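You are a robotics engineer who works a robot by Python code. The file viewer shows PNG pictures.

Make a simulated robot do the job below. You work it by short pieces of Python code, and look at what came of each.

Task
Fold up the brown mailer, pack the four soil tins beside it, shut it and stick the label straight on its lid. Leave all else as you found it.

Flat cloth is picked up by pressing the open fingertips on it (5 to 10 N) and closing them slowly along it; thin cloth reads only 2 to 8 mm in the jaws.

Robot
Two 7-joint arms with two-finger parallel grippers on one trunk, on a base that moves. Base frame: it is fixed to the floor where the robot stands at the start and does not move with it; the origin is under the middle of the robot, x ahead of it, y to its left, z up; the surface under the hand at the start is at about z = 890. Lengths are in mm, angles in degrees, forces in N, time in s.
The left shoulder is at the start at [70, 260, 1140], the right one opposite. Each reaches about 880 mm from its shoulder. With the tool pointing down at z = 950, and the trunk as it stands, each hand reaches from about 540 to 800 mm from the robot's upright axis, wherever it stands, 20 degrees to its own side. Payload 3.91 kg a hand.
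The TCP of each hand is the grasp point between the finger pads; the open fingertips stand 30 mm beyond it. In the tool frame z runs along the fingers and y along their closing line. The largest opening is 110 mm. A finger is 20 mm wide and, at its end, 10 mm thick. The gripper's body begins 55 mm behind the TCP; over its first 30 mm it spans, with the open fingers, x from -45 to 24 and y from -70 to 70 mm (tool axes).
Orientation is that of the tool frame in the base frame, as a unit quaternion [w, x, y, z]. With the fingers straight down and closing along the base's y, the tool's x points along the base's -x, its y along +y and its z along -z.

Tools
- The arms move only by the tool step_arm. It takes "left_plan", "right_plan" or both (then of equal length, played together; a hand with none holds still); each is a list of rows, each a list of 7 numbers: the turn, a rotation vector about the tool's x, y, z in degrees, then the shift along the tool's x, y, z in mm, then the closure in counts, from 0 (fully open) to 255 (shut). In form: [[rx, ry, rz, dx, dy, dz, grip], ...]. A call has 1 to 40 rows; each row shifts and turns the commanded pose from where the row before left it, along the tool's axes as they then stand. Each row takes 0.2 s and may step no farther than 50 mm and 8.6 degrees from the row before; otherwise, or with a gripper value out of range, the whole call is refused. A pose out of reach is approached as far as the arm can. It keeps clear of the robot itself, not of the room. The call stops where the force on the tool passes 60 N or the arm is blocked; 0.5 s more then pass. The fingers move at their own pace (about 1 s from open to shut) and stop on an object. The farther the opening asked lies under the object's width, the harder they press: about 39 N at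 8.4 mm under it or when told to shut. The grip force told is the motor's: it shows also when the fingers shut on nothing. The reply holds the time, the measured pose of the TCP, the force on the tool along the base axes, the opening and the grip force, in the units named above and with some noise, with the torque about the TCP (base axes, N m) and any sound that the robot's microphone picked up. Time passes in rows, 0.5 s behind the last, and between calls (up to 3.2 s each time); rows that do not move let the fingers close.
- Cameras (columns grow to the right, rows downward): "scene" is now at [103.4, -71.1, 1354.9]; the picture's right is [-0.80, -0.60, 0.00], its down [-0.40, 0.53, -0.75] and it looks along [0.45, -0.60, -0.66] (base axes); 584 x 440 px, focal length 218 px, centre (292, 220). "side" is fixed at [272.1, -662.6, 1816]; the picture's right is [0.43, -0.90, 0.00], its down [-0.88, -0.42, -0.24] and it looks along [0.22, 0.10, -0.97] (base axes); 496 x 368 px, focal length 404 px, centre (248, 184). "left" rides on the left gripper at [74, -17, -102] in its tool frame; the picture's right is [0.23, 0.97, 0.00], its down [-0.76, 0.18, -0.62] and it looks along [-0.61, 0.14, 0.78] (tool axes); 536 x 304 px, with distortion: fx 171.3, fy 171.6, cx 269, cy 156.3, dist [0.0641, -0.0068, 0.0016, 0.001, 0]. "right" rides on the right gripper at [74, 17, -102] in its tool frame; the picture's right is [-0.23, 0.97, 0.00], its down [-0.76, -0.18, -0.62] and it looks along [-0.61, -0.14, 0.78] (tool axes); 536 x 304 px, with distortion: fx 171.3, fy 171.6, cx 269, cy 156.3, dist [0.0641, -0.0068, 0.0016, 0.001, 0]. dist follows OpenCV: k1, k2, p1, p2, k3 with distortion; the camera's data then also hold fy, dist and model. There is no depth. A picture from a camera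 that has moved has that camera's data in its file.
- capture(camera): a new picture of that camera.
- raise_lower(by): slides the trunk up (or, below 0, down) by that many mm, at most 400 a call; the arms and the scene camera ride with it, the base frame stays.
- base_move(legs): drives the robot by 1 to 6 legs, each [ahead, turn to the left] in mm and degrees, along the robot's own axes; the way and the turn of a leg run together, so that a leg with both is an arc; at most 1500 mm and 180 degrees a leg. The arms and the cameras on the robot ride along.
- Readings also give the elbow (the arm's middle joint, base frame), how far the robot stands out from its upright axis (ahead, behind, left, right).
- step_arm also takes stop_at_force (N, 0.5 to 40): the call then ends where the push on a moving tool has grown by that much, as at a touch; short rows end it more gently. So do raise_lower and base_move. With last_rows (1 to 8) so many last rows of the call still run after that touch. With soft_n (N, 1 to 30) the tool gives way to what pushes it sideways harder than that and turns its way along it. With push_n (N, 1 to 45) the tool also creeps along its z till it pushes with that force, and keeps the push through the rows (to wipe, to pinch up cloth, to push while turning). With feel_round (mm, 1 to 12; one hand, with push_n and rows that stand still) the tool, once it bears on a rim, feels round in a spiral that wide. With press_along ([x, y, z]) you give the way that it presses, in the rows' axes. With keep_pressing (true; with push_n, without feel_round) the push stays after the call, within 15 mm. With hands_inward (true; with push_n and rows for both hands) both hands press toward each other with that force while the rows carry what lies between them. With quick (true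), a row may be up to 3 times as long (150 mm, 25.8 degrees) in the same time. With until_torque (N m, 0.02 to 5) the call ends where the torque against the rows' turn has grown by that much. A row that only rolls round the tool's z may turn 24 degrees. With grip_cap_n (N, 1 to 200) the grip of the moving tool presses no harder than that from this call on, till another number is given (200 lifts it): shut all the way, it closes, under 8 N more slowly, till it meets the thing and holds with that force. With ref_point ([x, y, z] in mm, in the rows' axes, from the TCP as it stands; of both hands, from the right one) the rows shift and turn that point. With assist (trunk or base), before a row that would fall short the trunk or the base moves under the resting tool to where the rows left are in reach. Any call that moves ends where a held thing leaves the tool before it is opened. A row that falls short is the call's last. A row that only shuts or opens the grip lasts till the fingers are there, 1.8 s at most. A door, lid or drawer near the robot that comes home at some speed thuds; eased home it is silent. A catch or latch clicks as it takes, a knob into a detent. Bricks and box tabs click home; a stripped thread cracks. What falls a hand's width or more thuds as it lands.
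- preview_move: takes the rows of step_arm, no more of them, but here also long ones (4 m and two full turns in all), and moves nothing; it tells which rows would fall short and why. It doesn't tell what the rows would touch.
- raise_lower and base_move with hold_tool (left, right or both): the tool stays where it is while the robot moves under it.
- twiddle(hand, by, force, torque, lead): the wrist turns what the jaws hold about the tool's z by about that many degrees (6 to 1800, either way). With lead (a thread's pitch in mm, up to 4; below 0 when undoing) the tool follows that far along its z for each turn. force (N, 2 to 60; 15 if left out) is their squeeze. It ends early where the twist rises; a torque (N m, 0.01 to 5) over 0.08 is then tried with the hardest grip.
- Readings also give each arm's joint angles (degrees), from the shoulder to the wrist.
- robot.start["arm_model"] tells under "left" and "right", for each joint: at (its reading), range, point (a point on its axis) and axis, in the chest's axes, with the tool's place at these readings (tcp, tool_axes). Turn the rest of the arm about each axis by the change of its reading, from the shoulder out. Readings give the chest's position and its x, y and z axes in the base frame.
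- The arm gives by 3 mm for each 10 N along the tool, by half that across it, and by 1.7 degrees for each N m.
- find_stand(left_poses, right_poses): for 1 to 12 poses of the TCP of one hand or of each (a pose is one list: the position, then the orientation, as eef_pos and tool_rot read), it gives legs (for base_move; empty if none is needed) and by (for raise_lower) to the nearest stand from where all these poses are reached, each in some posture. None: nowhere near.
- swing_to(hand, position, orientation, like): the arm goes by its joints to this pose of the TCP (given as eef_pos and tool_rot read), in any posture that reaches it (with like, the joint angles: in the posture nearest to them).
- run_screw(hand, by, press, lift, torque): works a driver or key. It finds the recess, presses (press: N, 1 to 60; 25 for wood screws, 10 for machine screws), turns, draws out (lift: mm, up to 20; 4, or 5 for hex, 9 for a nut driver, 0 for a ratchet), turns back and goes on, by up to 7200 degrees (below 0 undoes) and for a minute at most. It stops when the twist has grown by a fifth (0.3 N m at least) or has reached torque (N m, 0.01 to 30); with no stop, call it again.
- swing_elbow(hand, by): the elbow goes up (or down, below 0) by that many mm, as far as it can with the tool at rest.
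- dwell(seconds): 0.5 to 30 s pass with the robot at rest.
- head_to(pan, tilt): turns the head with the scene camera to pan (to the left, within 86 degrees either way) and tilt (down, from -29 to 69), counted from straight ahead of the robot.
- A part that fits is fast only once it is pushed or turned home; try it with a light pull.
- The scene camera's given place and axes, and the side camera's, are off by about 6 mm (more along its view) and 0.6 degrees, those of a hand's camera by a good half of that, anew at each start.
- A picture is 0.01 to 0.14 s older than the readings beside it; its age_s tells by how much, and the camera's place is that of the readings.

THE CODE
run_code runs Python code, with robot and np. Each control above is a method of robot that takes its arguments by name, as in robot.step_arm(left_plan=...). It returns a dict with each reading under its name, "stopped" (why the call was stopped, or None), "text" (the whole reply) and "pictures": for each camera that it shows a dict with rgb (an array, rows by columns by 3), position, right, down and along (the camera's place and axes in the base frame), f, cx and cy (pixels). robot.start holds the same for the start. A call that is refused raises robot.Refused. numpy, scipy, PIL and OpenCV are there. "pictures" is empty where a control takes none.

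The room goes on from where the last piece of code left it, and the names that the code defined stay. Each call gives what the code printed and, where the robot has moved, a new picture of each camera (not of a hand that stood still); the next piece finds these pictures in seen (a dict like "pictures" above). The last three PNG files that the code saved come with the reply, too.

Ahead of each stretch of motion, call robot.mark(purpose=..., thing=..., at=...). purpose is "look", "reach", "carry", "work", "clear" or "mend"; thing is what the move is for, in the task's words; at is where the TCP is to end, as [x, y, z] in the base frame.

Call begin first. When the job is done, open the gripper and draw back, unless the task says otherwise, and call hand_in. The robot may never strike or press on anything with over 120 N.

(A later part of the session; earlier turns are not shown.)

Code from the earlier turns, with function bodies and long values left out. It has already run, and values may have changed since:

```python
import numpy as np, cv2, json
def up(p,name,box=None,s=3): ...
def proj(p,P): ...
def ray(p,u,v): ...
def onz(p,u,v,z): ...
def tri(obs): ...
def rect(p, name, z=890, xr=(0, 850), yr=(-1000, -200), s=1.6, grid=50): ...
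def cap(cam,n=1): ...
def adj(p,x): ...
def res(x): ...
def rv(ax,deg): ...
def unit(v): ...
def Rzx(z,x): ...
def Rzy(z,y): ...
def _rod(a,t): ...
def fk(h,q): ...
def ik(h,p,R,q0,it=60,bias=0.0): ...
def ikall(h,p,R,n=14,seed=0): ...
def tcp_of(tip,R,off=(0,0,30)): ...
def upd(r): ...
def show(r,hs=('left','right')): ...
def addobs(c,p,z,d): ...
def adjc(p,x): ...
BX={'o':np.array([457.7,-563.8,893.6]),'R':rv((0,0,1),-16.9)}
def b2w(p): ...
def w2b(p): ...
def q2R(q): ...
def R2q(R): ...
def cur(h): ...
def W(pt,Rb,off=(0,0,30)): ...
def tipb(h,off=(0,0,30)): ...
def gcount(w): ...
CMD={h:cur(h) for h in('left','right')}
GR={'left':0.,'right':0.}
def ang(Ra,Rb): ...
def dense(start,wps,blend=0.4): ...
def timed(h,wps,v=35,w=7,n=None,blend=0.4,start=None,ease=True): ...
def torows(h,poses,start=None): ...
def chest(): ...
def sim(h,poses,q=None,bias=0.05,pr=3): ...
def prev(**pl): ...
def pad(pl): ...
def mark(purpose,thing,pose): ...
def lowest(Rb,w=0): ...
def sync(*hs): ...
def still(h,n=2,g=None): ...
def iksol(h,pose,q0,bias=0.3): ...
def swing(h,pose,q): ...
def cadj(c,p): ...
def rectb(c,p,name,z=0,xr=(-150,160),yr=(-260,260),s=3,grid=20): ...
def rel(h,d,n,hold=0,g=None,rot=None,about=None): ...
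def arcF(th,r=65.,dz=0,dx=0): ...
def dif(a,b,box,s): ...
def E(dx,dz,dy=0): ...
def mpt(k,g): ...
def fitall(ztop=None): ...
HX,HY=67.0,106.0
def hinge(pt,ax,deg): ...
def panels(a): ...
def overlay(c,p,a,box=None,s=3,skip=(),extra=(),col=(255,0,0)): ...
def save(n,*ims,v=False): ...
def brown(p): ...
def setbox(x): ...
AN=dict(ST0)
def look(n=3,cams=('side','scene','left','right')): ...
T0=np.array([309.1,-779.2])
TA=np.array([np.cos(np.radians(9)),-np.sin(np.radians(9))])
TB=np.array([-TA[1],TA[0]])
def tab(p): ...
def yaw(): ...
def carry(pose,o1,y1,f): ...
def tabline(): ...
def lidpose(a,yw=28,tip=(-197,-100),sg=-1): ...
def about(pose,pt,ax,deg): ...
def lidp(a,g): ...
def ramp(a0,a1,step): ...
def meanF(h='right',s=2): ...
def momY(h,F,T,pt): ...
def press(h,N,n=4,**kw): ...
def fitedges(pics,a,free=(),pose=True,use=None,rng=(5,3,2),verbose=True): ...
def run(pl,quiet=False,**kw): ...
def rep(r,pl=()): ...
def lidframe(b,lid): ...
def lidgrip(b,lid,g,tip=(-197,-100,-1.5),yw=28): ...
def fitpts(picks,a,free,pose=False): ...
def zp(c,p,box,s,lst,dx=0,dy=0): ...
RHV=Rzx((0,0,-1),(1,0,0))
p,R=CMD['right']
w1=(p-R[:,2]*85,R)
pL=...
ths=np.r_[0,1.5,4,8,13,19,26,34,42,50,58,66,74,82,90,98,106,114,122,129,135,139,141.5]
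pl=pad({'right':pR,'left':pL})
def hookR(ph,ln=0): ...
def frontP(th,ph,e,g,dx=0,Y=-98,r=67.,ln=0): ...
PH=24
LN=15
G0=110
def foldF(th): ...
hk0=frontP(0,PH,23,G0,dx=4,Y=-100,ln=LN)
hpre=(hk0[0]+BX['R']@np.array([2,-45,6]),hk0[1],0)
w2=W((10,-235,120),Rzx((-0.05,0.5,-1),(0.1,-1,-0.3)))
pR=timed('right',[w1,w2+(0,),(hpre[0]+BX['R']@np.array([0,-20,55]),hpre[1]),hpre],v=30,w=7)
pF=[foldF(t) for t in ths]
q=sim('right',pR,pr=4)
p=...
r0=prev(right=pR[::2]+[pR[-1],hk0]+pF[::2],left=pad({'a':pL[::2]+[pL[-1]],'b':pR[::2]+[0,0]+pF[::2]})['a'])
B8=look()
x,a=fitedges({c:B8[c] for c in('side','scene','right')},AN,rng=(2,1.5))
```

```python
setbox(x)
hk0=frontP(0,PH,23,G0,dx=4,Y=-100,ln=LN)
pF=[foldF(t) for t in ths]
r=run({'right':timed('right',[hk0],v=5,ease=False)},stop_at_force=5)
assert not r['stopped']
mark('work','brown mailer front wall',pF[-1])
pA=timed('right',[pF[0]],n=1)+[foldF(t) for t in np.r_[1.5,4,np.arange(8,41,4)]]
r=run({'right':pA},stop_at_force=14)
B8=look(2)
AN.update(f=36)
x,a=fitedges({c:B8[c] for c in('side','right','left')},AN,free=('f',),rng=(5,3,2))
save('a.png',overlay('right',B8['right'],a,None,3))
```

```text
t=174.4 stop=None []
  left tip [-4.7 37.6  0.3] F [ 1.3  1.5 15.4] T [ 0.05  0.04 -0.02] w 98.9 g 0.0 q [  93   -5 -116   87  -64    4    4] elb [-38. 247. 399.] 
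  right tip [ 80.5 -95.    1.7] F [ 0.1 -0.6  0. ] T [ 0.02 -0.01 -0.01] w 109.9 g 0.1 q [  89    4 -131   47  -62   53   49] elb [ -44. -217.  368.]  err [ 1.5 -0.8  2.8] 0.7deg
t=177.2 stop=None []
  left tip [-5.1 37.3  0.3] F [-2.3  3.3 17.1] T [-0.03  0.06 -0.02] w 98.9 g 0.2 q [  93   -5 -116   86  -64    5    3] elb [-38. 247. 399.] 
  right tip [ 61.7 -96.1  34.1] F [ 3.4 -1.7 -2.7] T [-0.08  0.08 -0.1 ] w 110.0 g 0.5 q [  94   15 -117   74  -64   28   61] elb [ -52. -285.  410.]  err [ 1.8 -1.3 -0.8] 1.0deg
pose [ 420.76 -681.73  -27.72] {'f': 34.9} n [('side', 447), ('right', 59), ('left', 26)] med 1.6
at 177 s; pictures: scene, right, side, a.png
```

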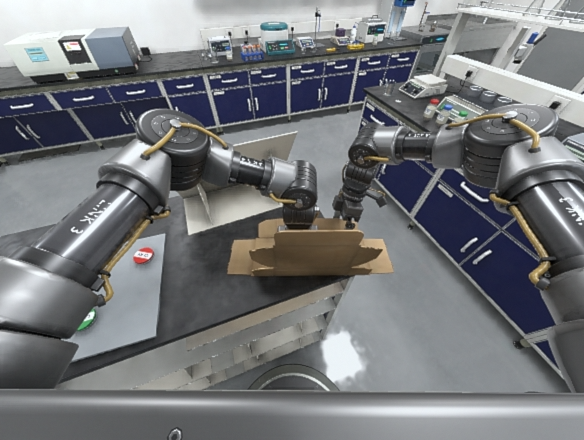

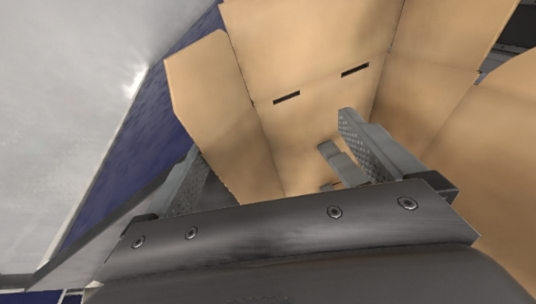

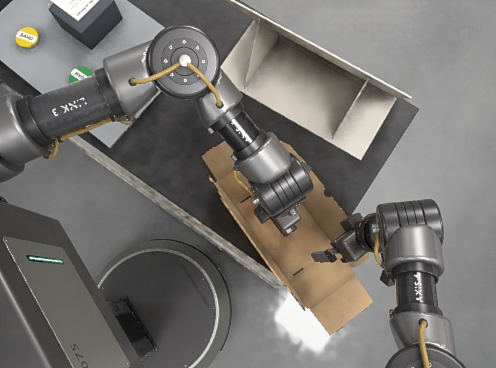

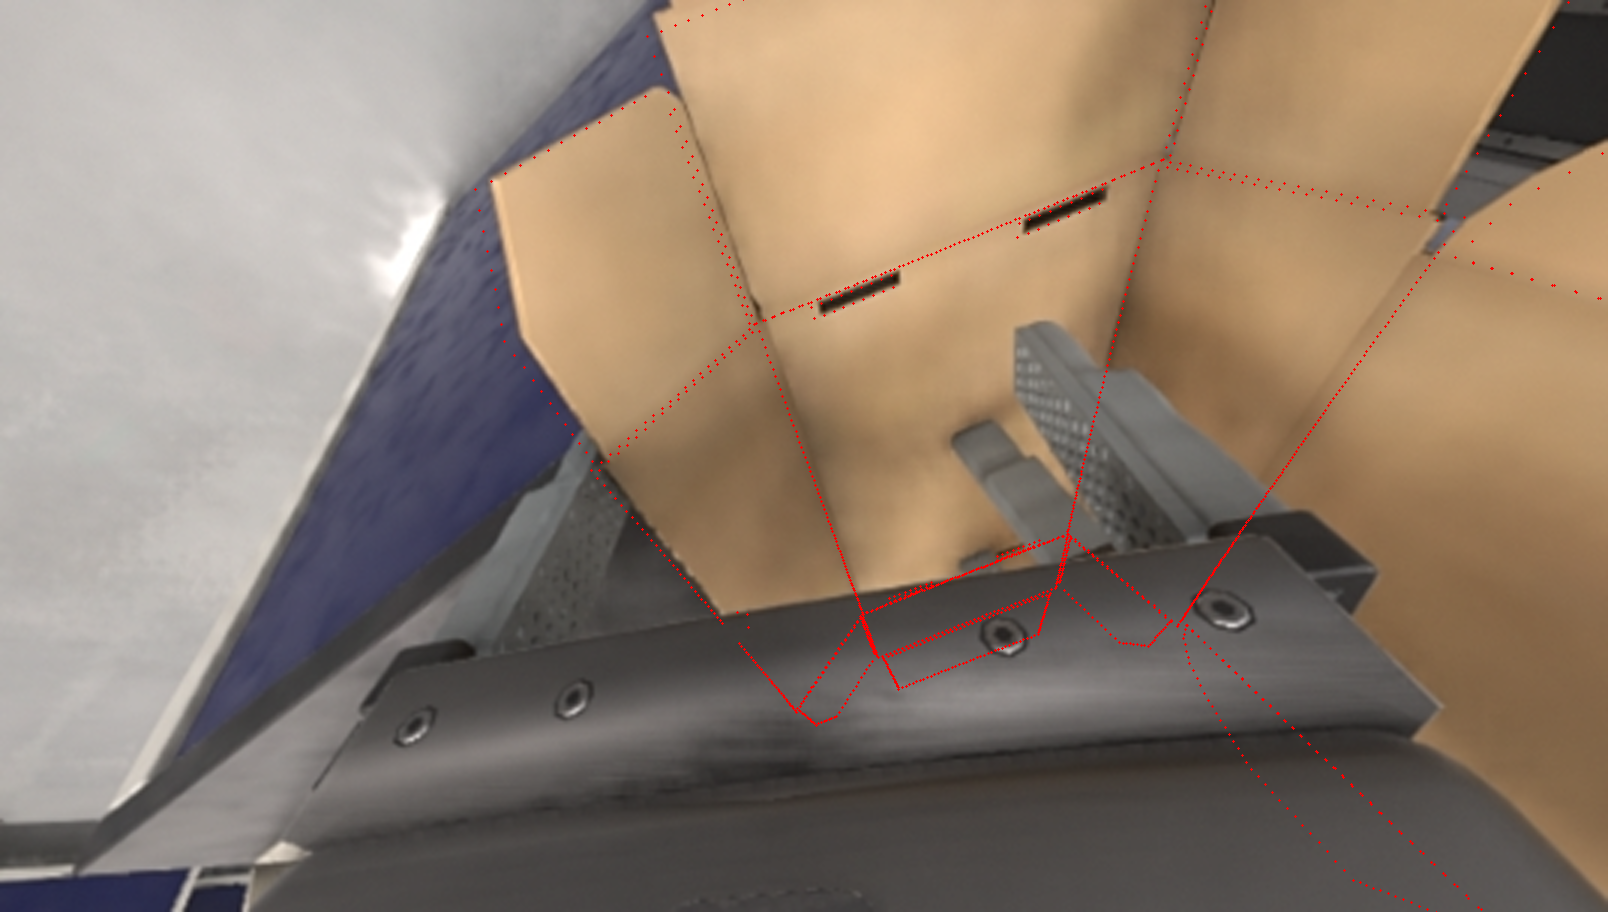

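```python
def foldF(th):
    return frontP(th,np.interp(th,[15,80],[PH,0]),np.interp(th,[40,66,100],[21,22,17]),np.interp(th,[58,106],[G0,34]),dx=np.interp(th,[0,4,45,70],[0,-1.5,-1.5,0]),Y=np.interp(th,[20,70],[-100,-96]),ln=np.interp(th,[20,90],[LN,0]))
pA=[foldF(t) for t in np.r_[42,np.arange(45,138,4.),139,141,142]]
print(len(pA))
r=run({'right':pA+[pA[-1]]*3},stop_at_force=16)
B8=look(2)
AN.update(f=138)
x,a=fitedges({c:B8[c] for c in('side','right','left')},AN,free=('f',),rng=(3,2),pose=False)
save('a.png',overlay('right',B8['right'],a,None,3))
save('b.png',overlay('left',B8['left'],a,None,3))
```

```text
28
t=185.7 stop=None []
  left tip [-5.1 37.2  0.3] F [-0.4  0.8 16.2] T [ 0.02  0.01 -0.05] w 98.9 g 0.1 q [  93   -5 -116   86  -64    5    3] elb [-38. 247. 399.] 
  right tip [ 13.9 -96.2  32.6] F [3.2 0.5 5.3] T [ 0.02 -0.16  0.  ] w 34.5 g 1.2 q [  98   17 -118  102  -64    2   82] elb [ -58. -297.  432.]  err [ 1.9 -0.1  2.2] 1.0deg
pose [ 425.92 -682.17  -28.52] {'f': 140.8} n [('side', 154), ('right', 69), ('left', 38)] med 1.36
at 186 s; pictures: scene, right, side, a.png, b.png
```

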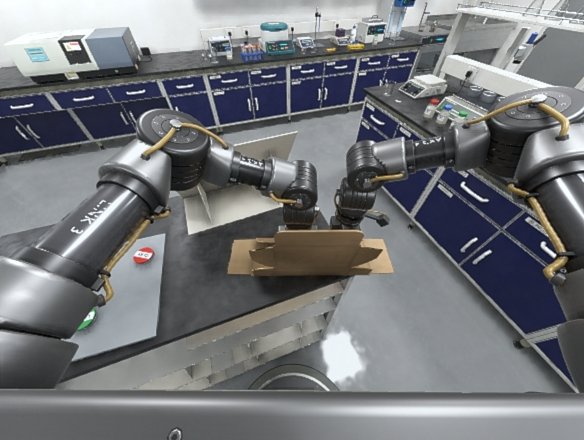

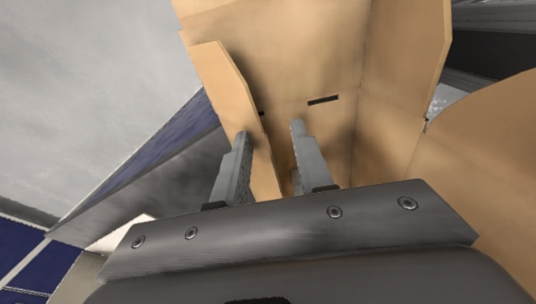

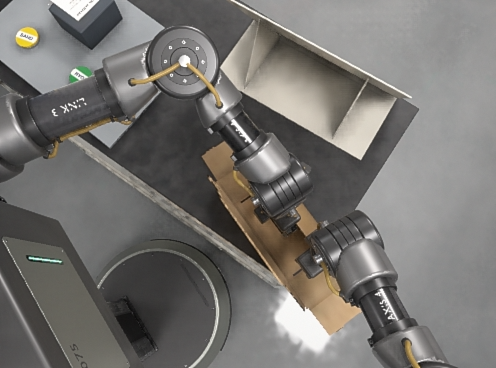

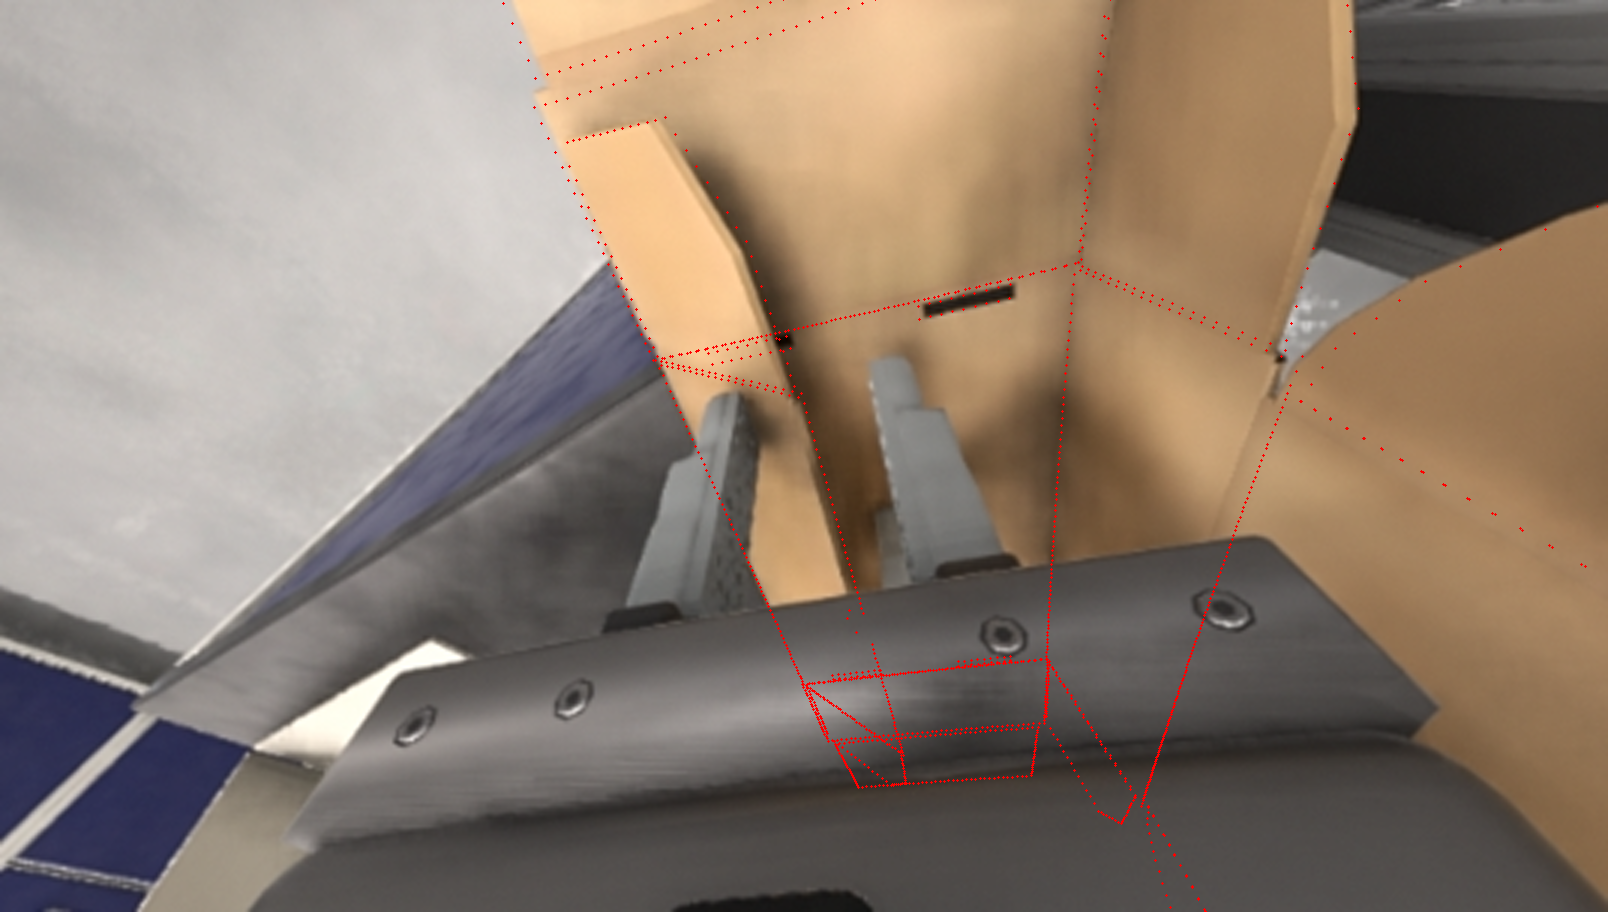

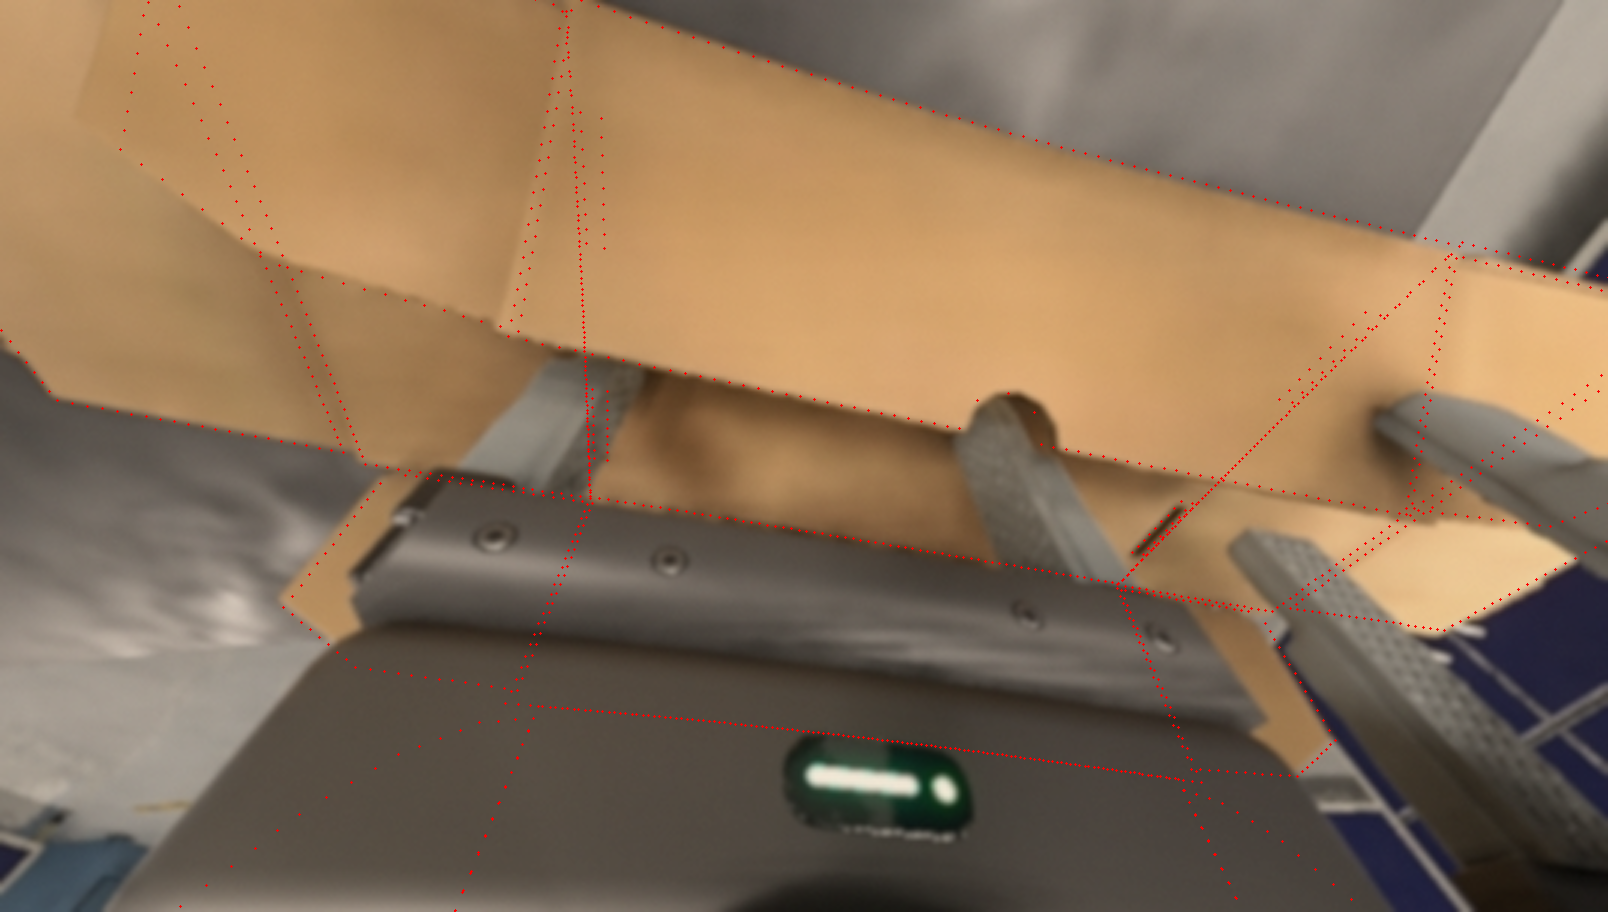

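```python
L=look(3)
save('a.png',overlay('side',L['side'],AN,s=2),overlay('scene',L['scene'],AN,s=2))
save('b.png',overlay('left',L['left'],None,s=2),overlay('right',L['right'],None,s=2),v=True)
print(tipb('left'),tipb('right'))
```

```text
[-5.07826165 37.15663219  0.31716677] [ 13.89215349 -96.18845269  32.62154776]
at 186 s; pictures: b.png
```

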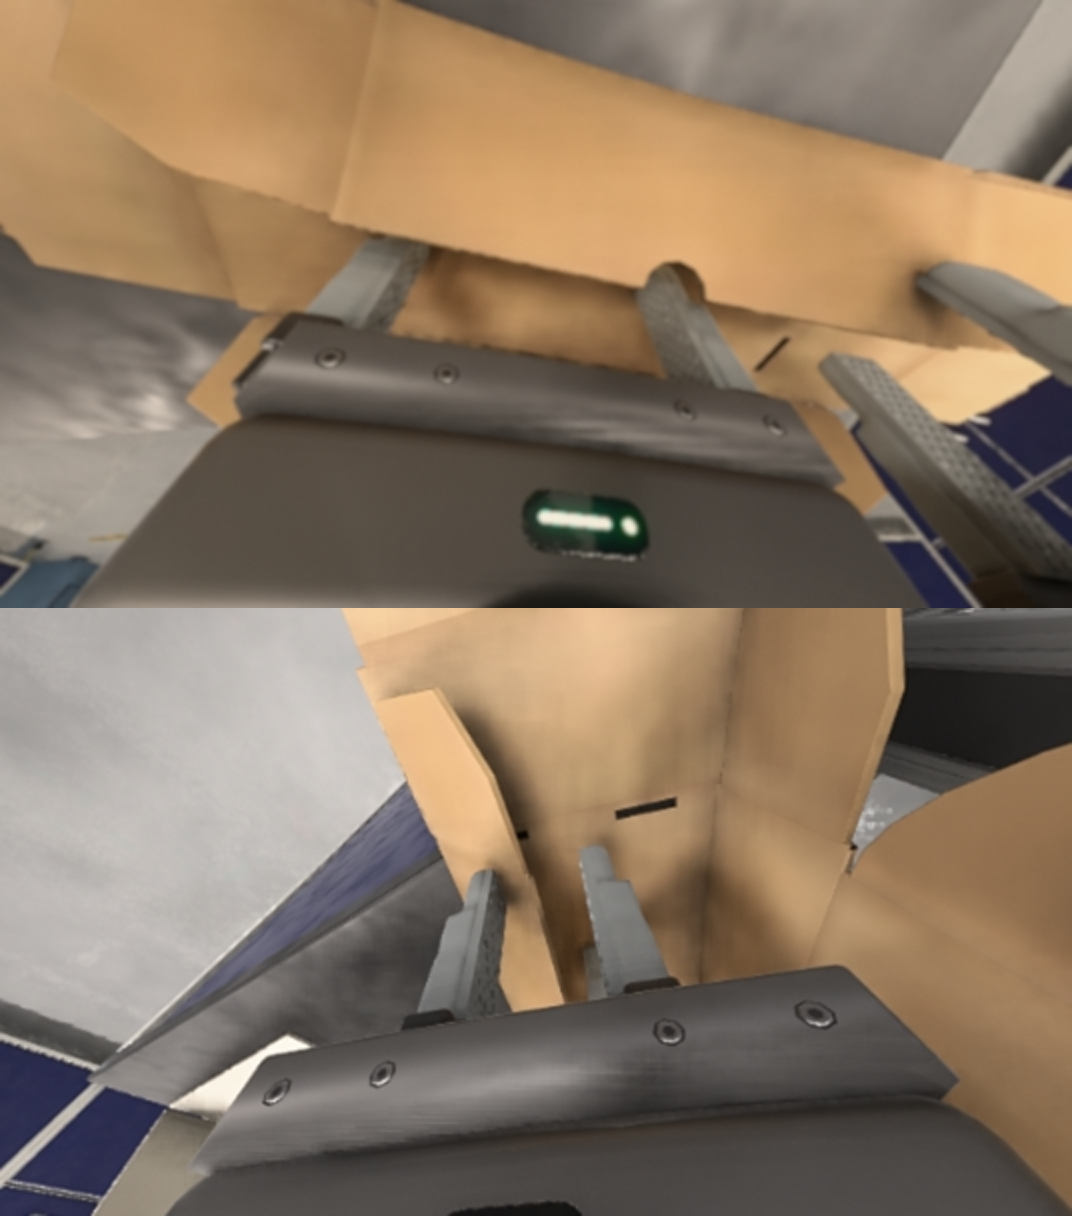

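View a.png

```text
The path a.png is not an absolute path, it should start with `/`. Maybe you meant /a.png?
```

```python
import os;print(os.getcwd())
save('c.png',overlay('side',L['side'],AN,s=2),overlay('scene',L['scene'],AN,s=2),v=True)
```

```text
/workdir/runs/start0
at 186 s; pictures: c.png
```

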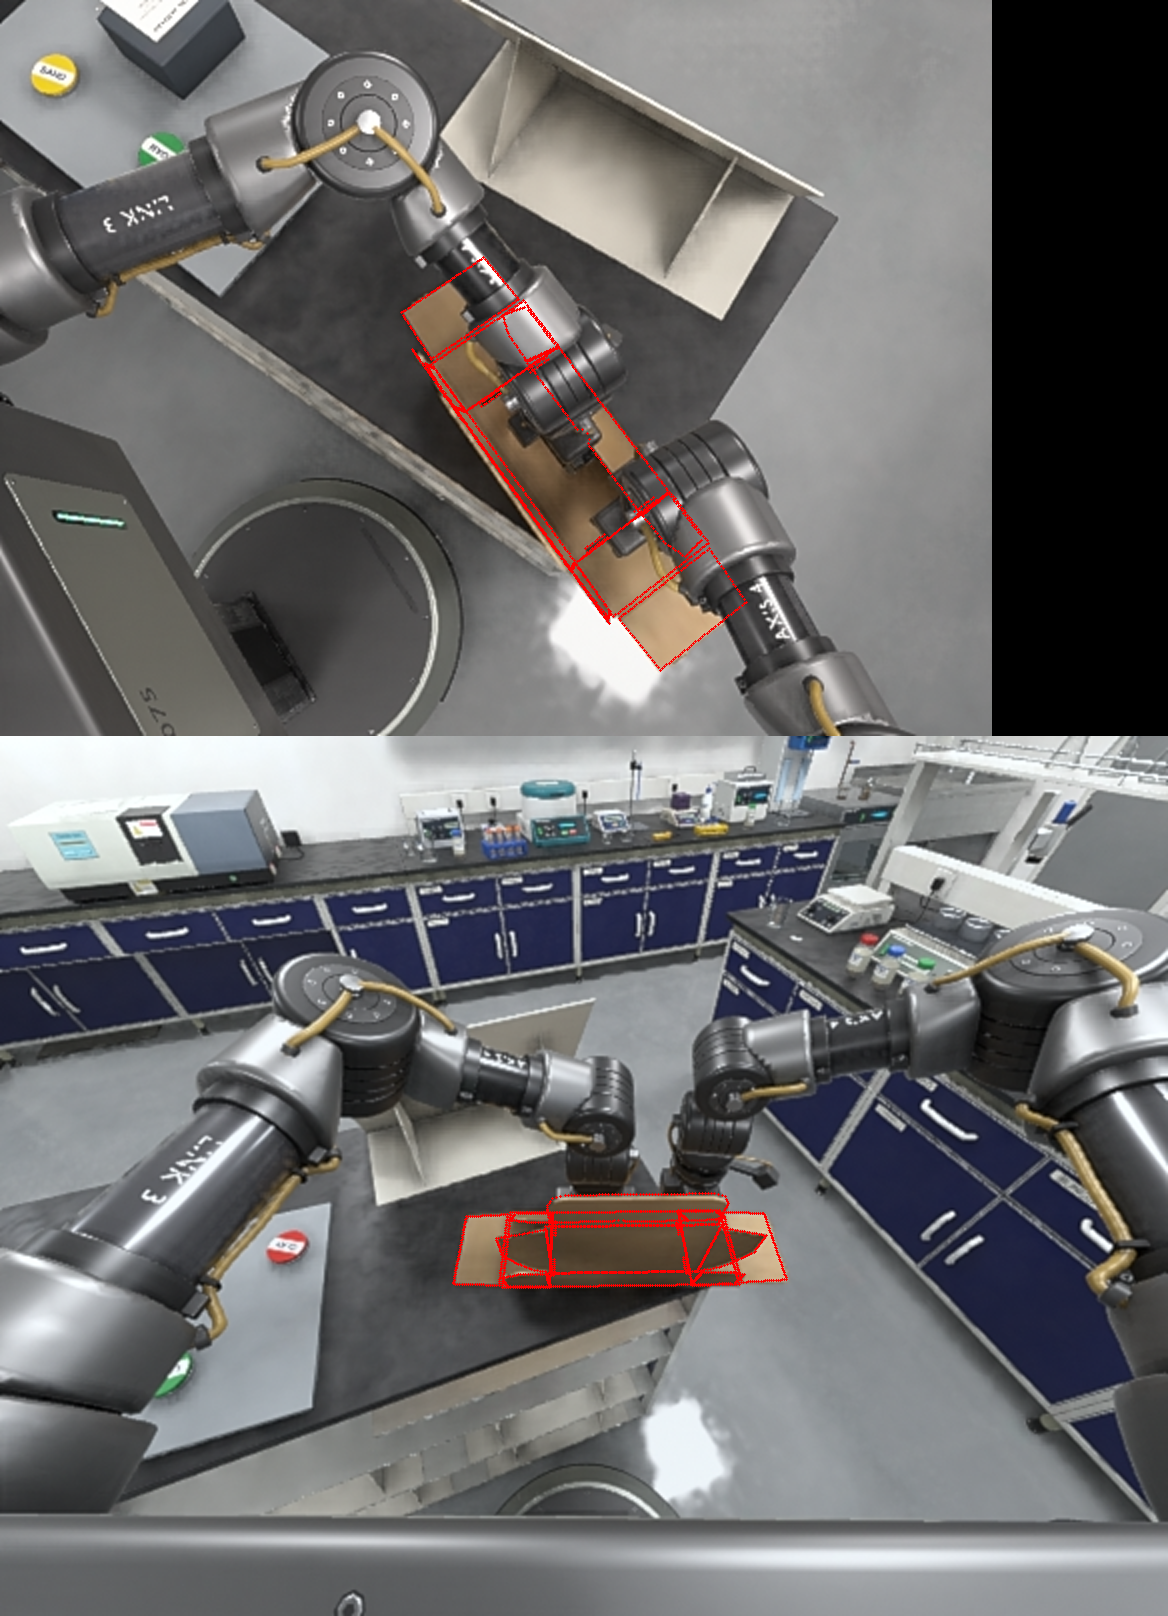

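```python
p=L['left'];P,R=cur('left')
q=cadj('left',p)
for u,v in[(235,385),(265,340),(845,480),(810,425),(243,418),(838,487),(225,425),(845,500)]:
    d=R.T@np.array(ray(q,u/2,v/2)).reshape(-1)[-3:];o=R.T@(q['position']-P)
    print((u,v),[(o+d*(x-o[0])/d[0]).round(0) for x in(10,17,24)])
```

```text
(235, 385) [array([ 10., -67., -63.]), array([ 17., -62., -68.]), array([ 24., -58., -73.])]
(265, 340) [array([ 10., -69., -51.]), array([ 17., -64., -57.]), array([ 24., -59., -63.])]
(845, 480) [array([ 10.,  70., -66.]), array([ 17.,  60., -71.]), array([ 24.,  50., -76.])]
(810, 425) [array([ 10.,  72., -51.]), array([ 17.,  62., -58.]), array([ 24.,  52., -64.])]
(243, 418) [array([ 10., -62., -70.]), array([ 17., -58., -74.]), array([ 24., -54., -78.])]
(838, 487) [array([ 10.,  66., -69.]), array([ 17.,  57., -73.]), array([ 24.,  48., -77.])]
(225, 425) [array([ 10., -64., -72.]), array([ 17., -59., -76.]), array([ 24., -55., -80.])]
(845, 500) [array([ 10.,  66., -71.]), array([ 17.,  56., -75.]), array([ 24.,  47., -79.])]
at 186 s; pictures: none, as the robot has not moved
```

```python
from matplotlib.path import Path as MP
```

```text
Traceback (most recent call last):
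  File "code72", line 1, in <module>
    from matplotlib.path import Path as MP
ModuleNotFoundError: No module named 'matplotlib'
at 186 s; pictures: none, as the robot has not moved
```

```python
def gboxes(h,w):
    s=1 if h=='right' else -1
    return {'f+':((-10,w/2,-10),(10,w/2+10,30)),'f-':((-10,-w/2-10,-10),(10,-w/2,30)),
            'k+':((-11,w/2,-55),(11,w/2+16,-10)),'k-':((-11,-w/2-16,-55),(11,-w/2,-10)),
            'body':((-48,-68,-88),(24,68,-55)),'body2':((-52,-62,-150),(42,62,-88)),
            'cam':((40,s*17-24,-135),(96,s*17+24,-84)),'wrist':((-48,-48,-260),(48,48,-150))}
def bdist(P,lo,hi):
    d=np.maximum(np.array(lo)-P,P-np.array(hi));return np.linalg.norm(np.maximum(d,0),axis=1)+np.minimum(d.max(1),0)
def ppts(poly,st=3.):
    o=poly[0];e1=unit(poly[1]-o);n=unit(sum(np.cross(poly[i]-o,poly[i+1]-o) for i in range(1,len(poly)-1)));e2=np.cross(n,e1)
    uv=np.c_[(poly-o)@e1,(poly-o)@e2].astype(np.float32);lo,hi=uv.min(0),uv.max(0)
    G=[(a,b) for a in np.arange(lo[0],hi[0],st*1.5) for b in np.arange(lo[1],hi[1],st*1.5) if cv2.pointPolygonTest(uv,(float(a),float(b)),False)>0]
    E=np.vstack([np.linspace(A,B,max(2,int(np.linalg.norm(A-B)/st*1.5))) for A,B in zip(poly,np.roll(poly,-1,0))])
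    return np.vstack([E]+([o+np.array(G)@np.array([e1,e2])] if G else []))
def gpts(h,pose,w):
    out=[]
    for lo,hi in gboxes(h,w).values():
        g=np.stack(np.meshgrid(*[np.linspace(a,b,max(2,int((b-a)/8)+1)) for a,b in zip(lo,hi)]),-1).reshape(-1,3);out.append(g)
    return pose[0]+np.vstack(out)@pose[1].T
def wof(g): return 110*(1-g/255.)
def clear(h,pose,a,other=None,lim=10,extra=None):
    "near pairs between the gripper at pose and panels (box frame BX), the other hand and the bench"
    w=wof(pose[2]);B=gboxes(h,w);S={k:BX['o']+ppts(v)@BX['R'].T for k,v in panels(a).items() if not k.startswith('slot')}
    if other is not None:S['hand']=gpts('left' if h=='right' else 'right',other,wof(other[2]))
    if extra:S.update(extra)
    out=[]
    for k,P in S.items():
        Q=(P-pose[0])@pose[1];d={n:bdist(Q,*b).min() for n,b in B.items()};n=min(d,key=d.get)
        if d[n]<lim:out.append('%s/%s %.0f'%(k,n,d[n]))
    G=gpts(h,pose,w);ab=np.c_[(G[:,:2]-T0[:2])@TA[:2],(G[:,:2]-T0[:2])@TB[:2]]
    d=np.maximum(np.maximum(-ab[:,0],-ab[:,1]),G[:,2]-890).min()
    if d<lim:out.append('bench %.0f'%d)
    return out
def cpose(h): return (CMD[h][0],CMD[h][1],GR[h])
def earpt(side,fb,th,r,z,wall):
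    "point on ear's outer face + frame. side=+1 left,-1 right; fb=+1 front,-1 back"
    T=hinge((fb*HX,0,0),(0,-fb,0),wall)@hinge((0,side*104.5,0),(side,0,0),th)
    return (T@np.array([fb*(67+z),side*(104.5+r),-3,1.]))[:3]
def earR(psi,lx=0,yw=0):
    "right hand: leaning right by psi, forward by lx; camera under, closing along X"
    R=Rzx((0,0,-1),(0,-1,0));R=rv((1,0,0),psi)@R;R=rv((0,1,0),lx)@R;return rv((0,0,1),yw)@R
print(earR(45).round(2),earR(45,10).round(2))
for th in(0,30,60,90,120,144):print(th,earpt(-1,1,th,42,20,82).round(1),earpt(-1,-1,th,42,20,80).round(1))
print(tipb('right'),wof(GR['right']),w2b(CMD['right'][0]))
print(clear('right',cpose('right'),dict(AN,f=141),cpose('left'),25))
```

```text
[[ 0.   -1.    0.  ]
 [-0.71  0.    0.71]
 [-0.71  0.   -0.71]] [[-0.12 -0.98 -0.12]
 [-0.71  0.    0.71]
 [-0.7   0.17 -0.7 ]]
0 [  72.8 -146.5   19.4] [ -73.4 -146.5   19.2]
30 [  51.6 -142.4   22.4] [ -52.4 -142.4   22.9]
60 [  35.2 -128.1   24.7] [ -36.1 -128.1   25.8]
90 [  28.2 -107.5   25.7] [ -29.1 -107.5   27. ]
120 [ 32.3 -86.1  25.1] [-33.2 -86.1  26.3]
144 [ 42.9 -72.3  23.6] [-43.8 -72.3  24.4]
[ 13.89215349 -96.18845269  32.62154776] 34.0 [ 11.52295453 -96.          60.4650899 ]
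['f/f- -0', 'eFR/f- -0', 'hand/body 17']
at 186 s; pictures: none, as the robot has not moved
```

```python
mark('work','front wall of the brown mailer',foldF(78))
r=run({'right':[foldF(143),foldF(144),foldF(144.5),foldF(144.5),foldF(144.5)]},stop_at_force=6)
r=robot.dwell(seconds=10);upd(r);rep(r)
path=[foldF(t) for t in list(np.linspace(141,100,10))+list(np.linspace(97,78,10))]
r=run({'right':path})
L=look(3)
x,a=fitedges({'side':L['side'],'right':L['right'],'left':L['left']},dict(AN,f=82),free=('f','b'),pose=False)
save('a.png',overlay('right',L['right'],dict(AN,f=82),s=2),overlay('left',L['left'],dict(AN,f=82),s=2),v=True)
```

```text
t=186.9 stop=None []
  left tip [-5.1 37.2  0.3] F [-0.5  1.8 16. ] T [ 0.04  0.02 -0.04] w 98.9 g 0.1 q [  93   -5 -116   86  -64    5    3] elb [-38. 247. 399.] 
  right tip [ 12.5 -96.2  31.8] F [3.9 0.8 6.8] T [ 0.04 -0.25 -0.02] w 34.5 g 1.9 q [  98   17 -118  102  -64    1   82] elb [ -58. -297.  432.]  err [ 1.7 -0.1  3.1] 1.1deg
t=196.9 stop=None []
  left tip [-5.2 37.1  0.3] F [-1.   1.6 15.9] T [ 0.05  0.02 -0.08] w 98.9 g 0.1 q [  93   -5 -116   86  -64    5    3] elb [-38. 247. 399.] 
  right tip [ 12.  -96.2  31.5] F [ 2.8 -0.2  6.2] T [ 0.01 -0.2   0.  ] w 34.5 g 1.0 q [  98   17 -118  102  -64    1   82] elb [ -54. -296.  428.] 
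t=201.2 stop=None []
  left tip [-5.2 37.1  0.3] F [-0.7  1.9 16.2] T [-0.   -0.01 -0.08] w 99.0 g 0.1 q [  93   -5 -116   86  -64    5    3] elb [-38. 247. 399.] 
  right tip [ 42.5 -96.6  45.1] F [-0.7  0.2  0.5] T [-0.    0.04  0.  ] w 78.7 g 0.1 q [  99   18 -117   95  -63    7   76] elb [ -58. -299.  433.]  err [-1.  -1.3  1.1] 1.0deg
pose [ 425.92 -682.17  -28.52] {'f': 82.8, 'b': 77.2} n [('side', 299), ('right', 35), ('left', 28)] med 1.67
at 201 s; pictures: scene, right, side, a.png
```

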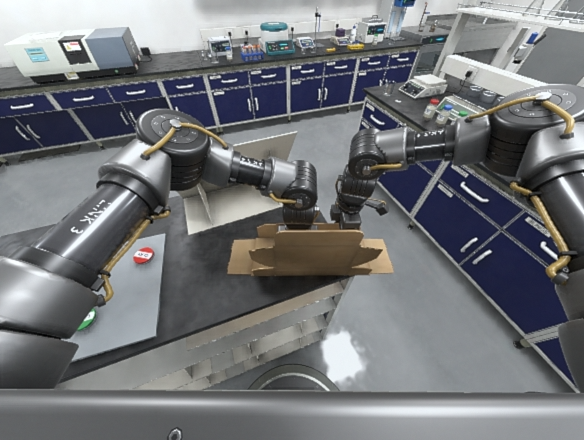

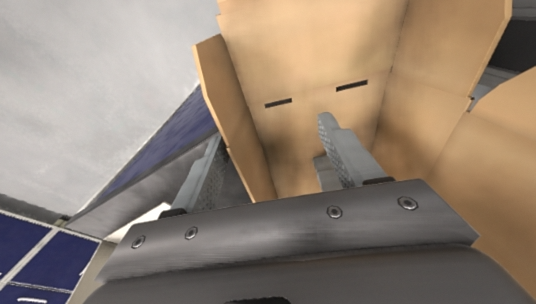

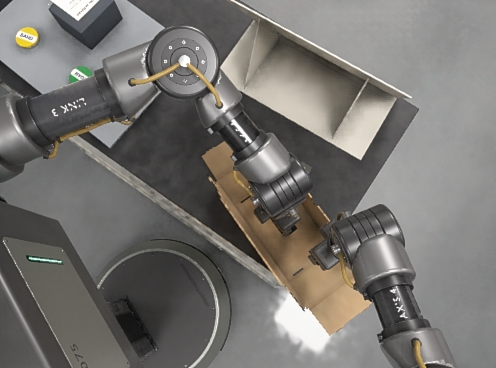

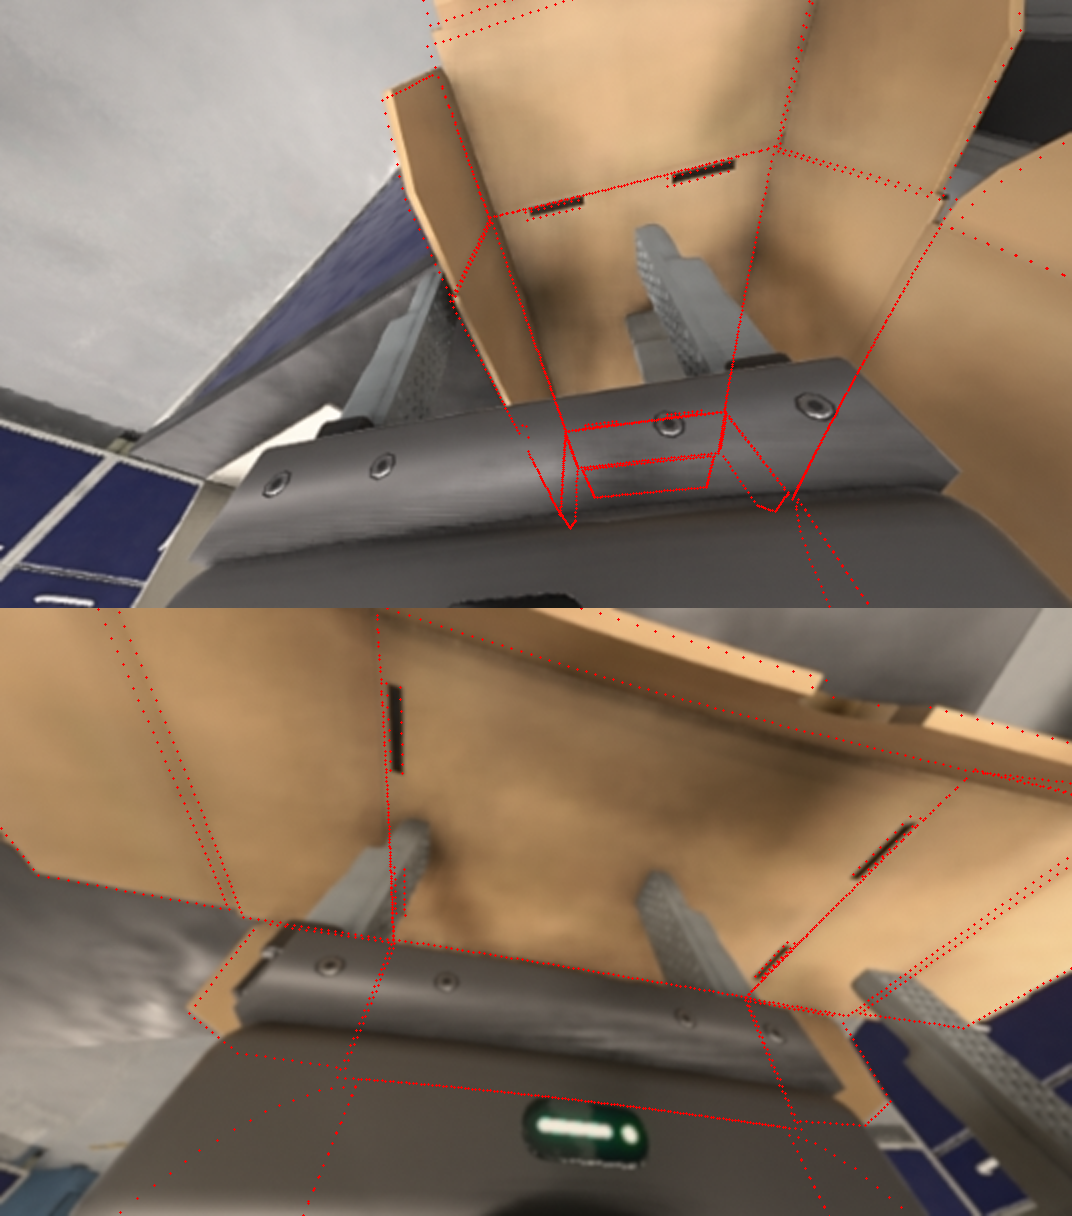

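```python
AN.update(f=82,b=78.7)
WE=66;GE=gcount(WE);PSI=45
def earP(fb,th,r=42,z=20,wall=None,psi=PSI,w=WE,d=(0,0,0),lx=0,yw=0):
    wall=wall or (AN['f'] if fb>0 else AN['b'])
    y=w/2+(10 if th>90 else 0)
    pt=earpt(-1,fb,th,r,z,wall)+np.array(d,float)
    if th>90: pt=np.array([fb*(w/2+10),np.nan,pt[2]]);A=earpt(-1,fb,th,10,z,wall);Bq=earpt(-1,fb,th,50,z,wall);pt[1]=A[1]+(pt[0]-A[0])*(Bq[1]-A[1])/(Bq[0]-A[0]);pt+=d
    return W(pt,earR(psi,lx,yw),(-10,-fb*y,30))+(gcount(w),)
def er(th): return np.interp(th,[0,45,90],[42,42,37])
wp0=[W((86,-122,38),earR(20),(-10,-37,30))+(gcount(74),),earP(1,0,d=(10,0,1))]
arc=[earP(1,t,er(t)) for t in(0,15,30,45,60,75,90,105,118,130)]
pathFR=timed('right',wp0+arc,v=14,w=6,blend=0.35)
print(len(pathFR))
for i,ps in enumerate(pathFR):
    if i%2==0:print(i,w2b(ps[0]+ps[1]@[-10,-wof(ps[2])/2,30]).round(),[c for c in clear('right',ps,AN,cpose('left'),14) if not c.startswith('eFR') or i<12])
q=sim('right',pathFR,pr=4)
prev(right=pathFR[:40]);
```

```text
17
0 [ 82. -88.  43.] ['f/f- 6', 'eFR/f- 7']
2 [  84. -105.   40.] ['f/f- 10', 'eFR/f- 8']
4 [  85. -124.   35.] ['eFR/f- 10']
6 [  84. -135.   28.] ['eFR/f- 9']
8 [  79. -147.   20.] ['eFR/f- 6', 'oR/f+ 6']
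10 [  53. -143.   22.] ['eFR/f- 5', 'oR/f- 8']
12 [  36. -125.   25.] ['oR/f- 11', 'bench 13']
14 [ 33. -99.  25.] ['base/f+ 13', 'oR/f+ 11', 'bench 13']
16 [ 33. -86.  24.] ['base/f- 10', 'oR/f- 12', 'bench 12']
0 [  98   19 -116   95  -63    7   74] err 0.0 marg 21 elbow [ -61. -309.  429.] wr [  37. -116.  340.]
4 [  90   37 -108   95  -52   11   58] err 0.0 marg 32 elbow [-107. -411.  381.] wr [  37. -242.  307.]
8 [  76   47 -100   88  -40   26   44] err 0.0 marg 44 elbow [-158. -463.  320.] wr [  22. -341.  235.]
12 [ 72  50 -95  99 -41  18  47] err 0.0 marg 43 elbow [-178. -479.  308.] wr [ -14. -328.  237.]
16 [ 70  47 -91 101 -42  13  50] err 0.0 marg 42 elbow [-165. -462.  294.] wr [ -13. -294.  234.]
every row is in reach
at 201 s; pictures: scene, side
```

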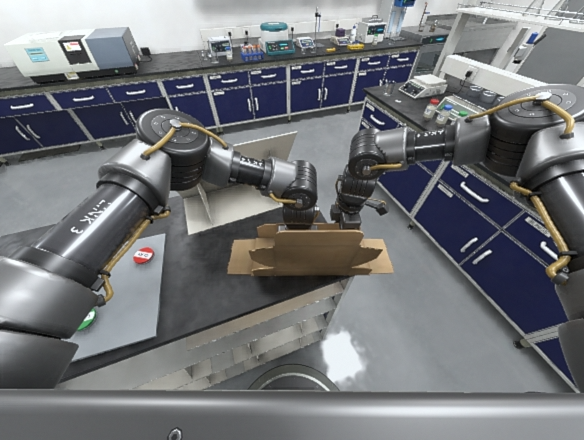

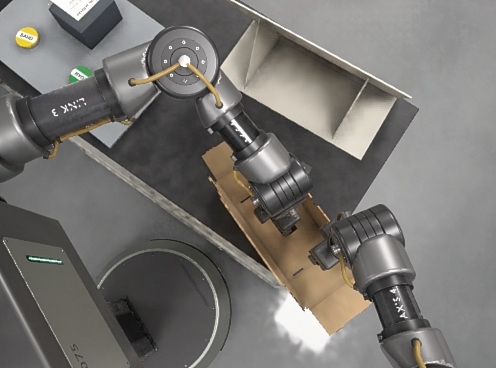

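```python
for u,v in[(420,250),(520,345),(372,205)]:
    o,d=ray(cadj('scene',L['scene']),u,v);print(w2b(o+d*(-o[2]/d[2])).round())
def earP(fb,th,r=42,z=23,wall=None,psi=PSI,w=WE,d=(0,0,0),lx=0,yw=0):
    wall=wall or (AN['f'] if fb>0 else AN['b'])
    y=w/2+(10 if th>90 else 0)
    pt=earpt(-1,fb,th,r,z,wall)+np.array(d,float)
    if th>90: pt=np.array([fb*(w/2+10),np.nan,pt[2]]);A=earpt(-1,fb,th,10,z,wall);Bq=earpt(-1,fb,th,50,z,wall);pt[1]=A[1]+(pt[0]-A[0])*(Bq[1]-A[1])/(Bq[0]-A[0]);pt+=d
    return W(pt,earR(psi,lx,yw),(-10,-fb*y,30))+(gcount(w),)
wp0=[W((86,-122,38),earR(20),(-10,-37,30))+(gcount(74),),earP(1,0,d=(8,0,1))]
mark('reach','front right ear of the brown mailer',wp0[-1])
r=run({'right':timed('right',wp0,v=22,w=7)})
arc=[earP(1,t,er(t)) for t in(0,15,30,45,60,75,90,105,118,130)]
mark('work','front right ear of the brown mailer',arc[-1])
r=run({'right':timed('right',arc,v=6,blend=0.35)+[arc[-1]]*2},stop_at_force=9)
L=look(3)
a=dict(AN,eFR=128)
save('a.png',overlay('right',L['right'],a,s=2),overlay('left',L['left'],a,s=2),v=True)
```

```text
[ 570. -984. -892.]
[ -108. -1324.  -892.]
[1076. -725. -892.]
t=203.5 stop=None []
  left tip [-5.2 37.1  0.3] F [-0.9  1.  16.7] T [ 0.06  0.02 -0.05] w 99.0 g 0.0 q [  92   -5 -117   86  -63    4    3] elb [-38. 245. 398.] 
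  right tip [  48.3 -155.2   16.4] F [-0.1 -0.4  1.2] T [0.01 0.03 0.02] w 66.7 g 0.0 q [  82   46 -110   89  -32   27   47] elb [-151. -458.  342.]  err [-0.2 -1.4  0.3] 0.9deg
t=208.2 stop=None []
  left tip [-5.2 37.1  0.3] F [-1.2  2.2 16.9] T [ 0.01  0.02 -0.06] w 99.0 g 0.0 q [  92   -5 -117   86  -63    4    3] elb [-38. 245. 396.] 
  right tip [  1.5 -94.1  19.5] F [ 0.7 -1.2  0. ] T [-0.03  0.01 -0.06] w 66.7 g 0.1 q [  79   46 -107  102  -31   14   54] elb [-151. -460.  334.]  err [ 1.2 -1.5 -0.2] 0.9deg
at 208 s; pictures: scene, right, side, a.png
```

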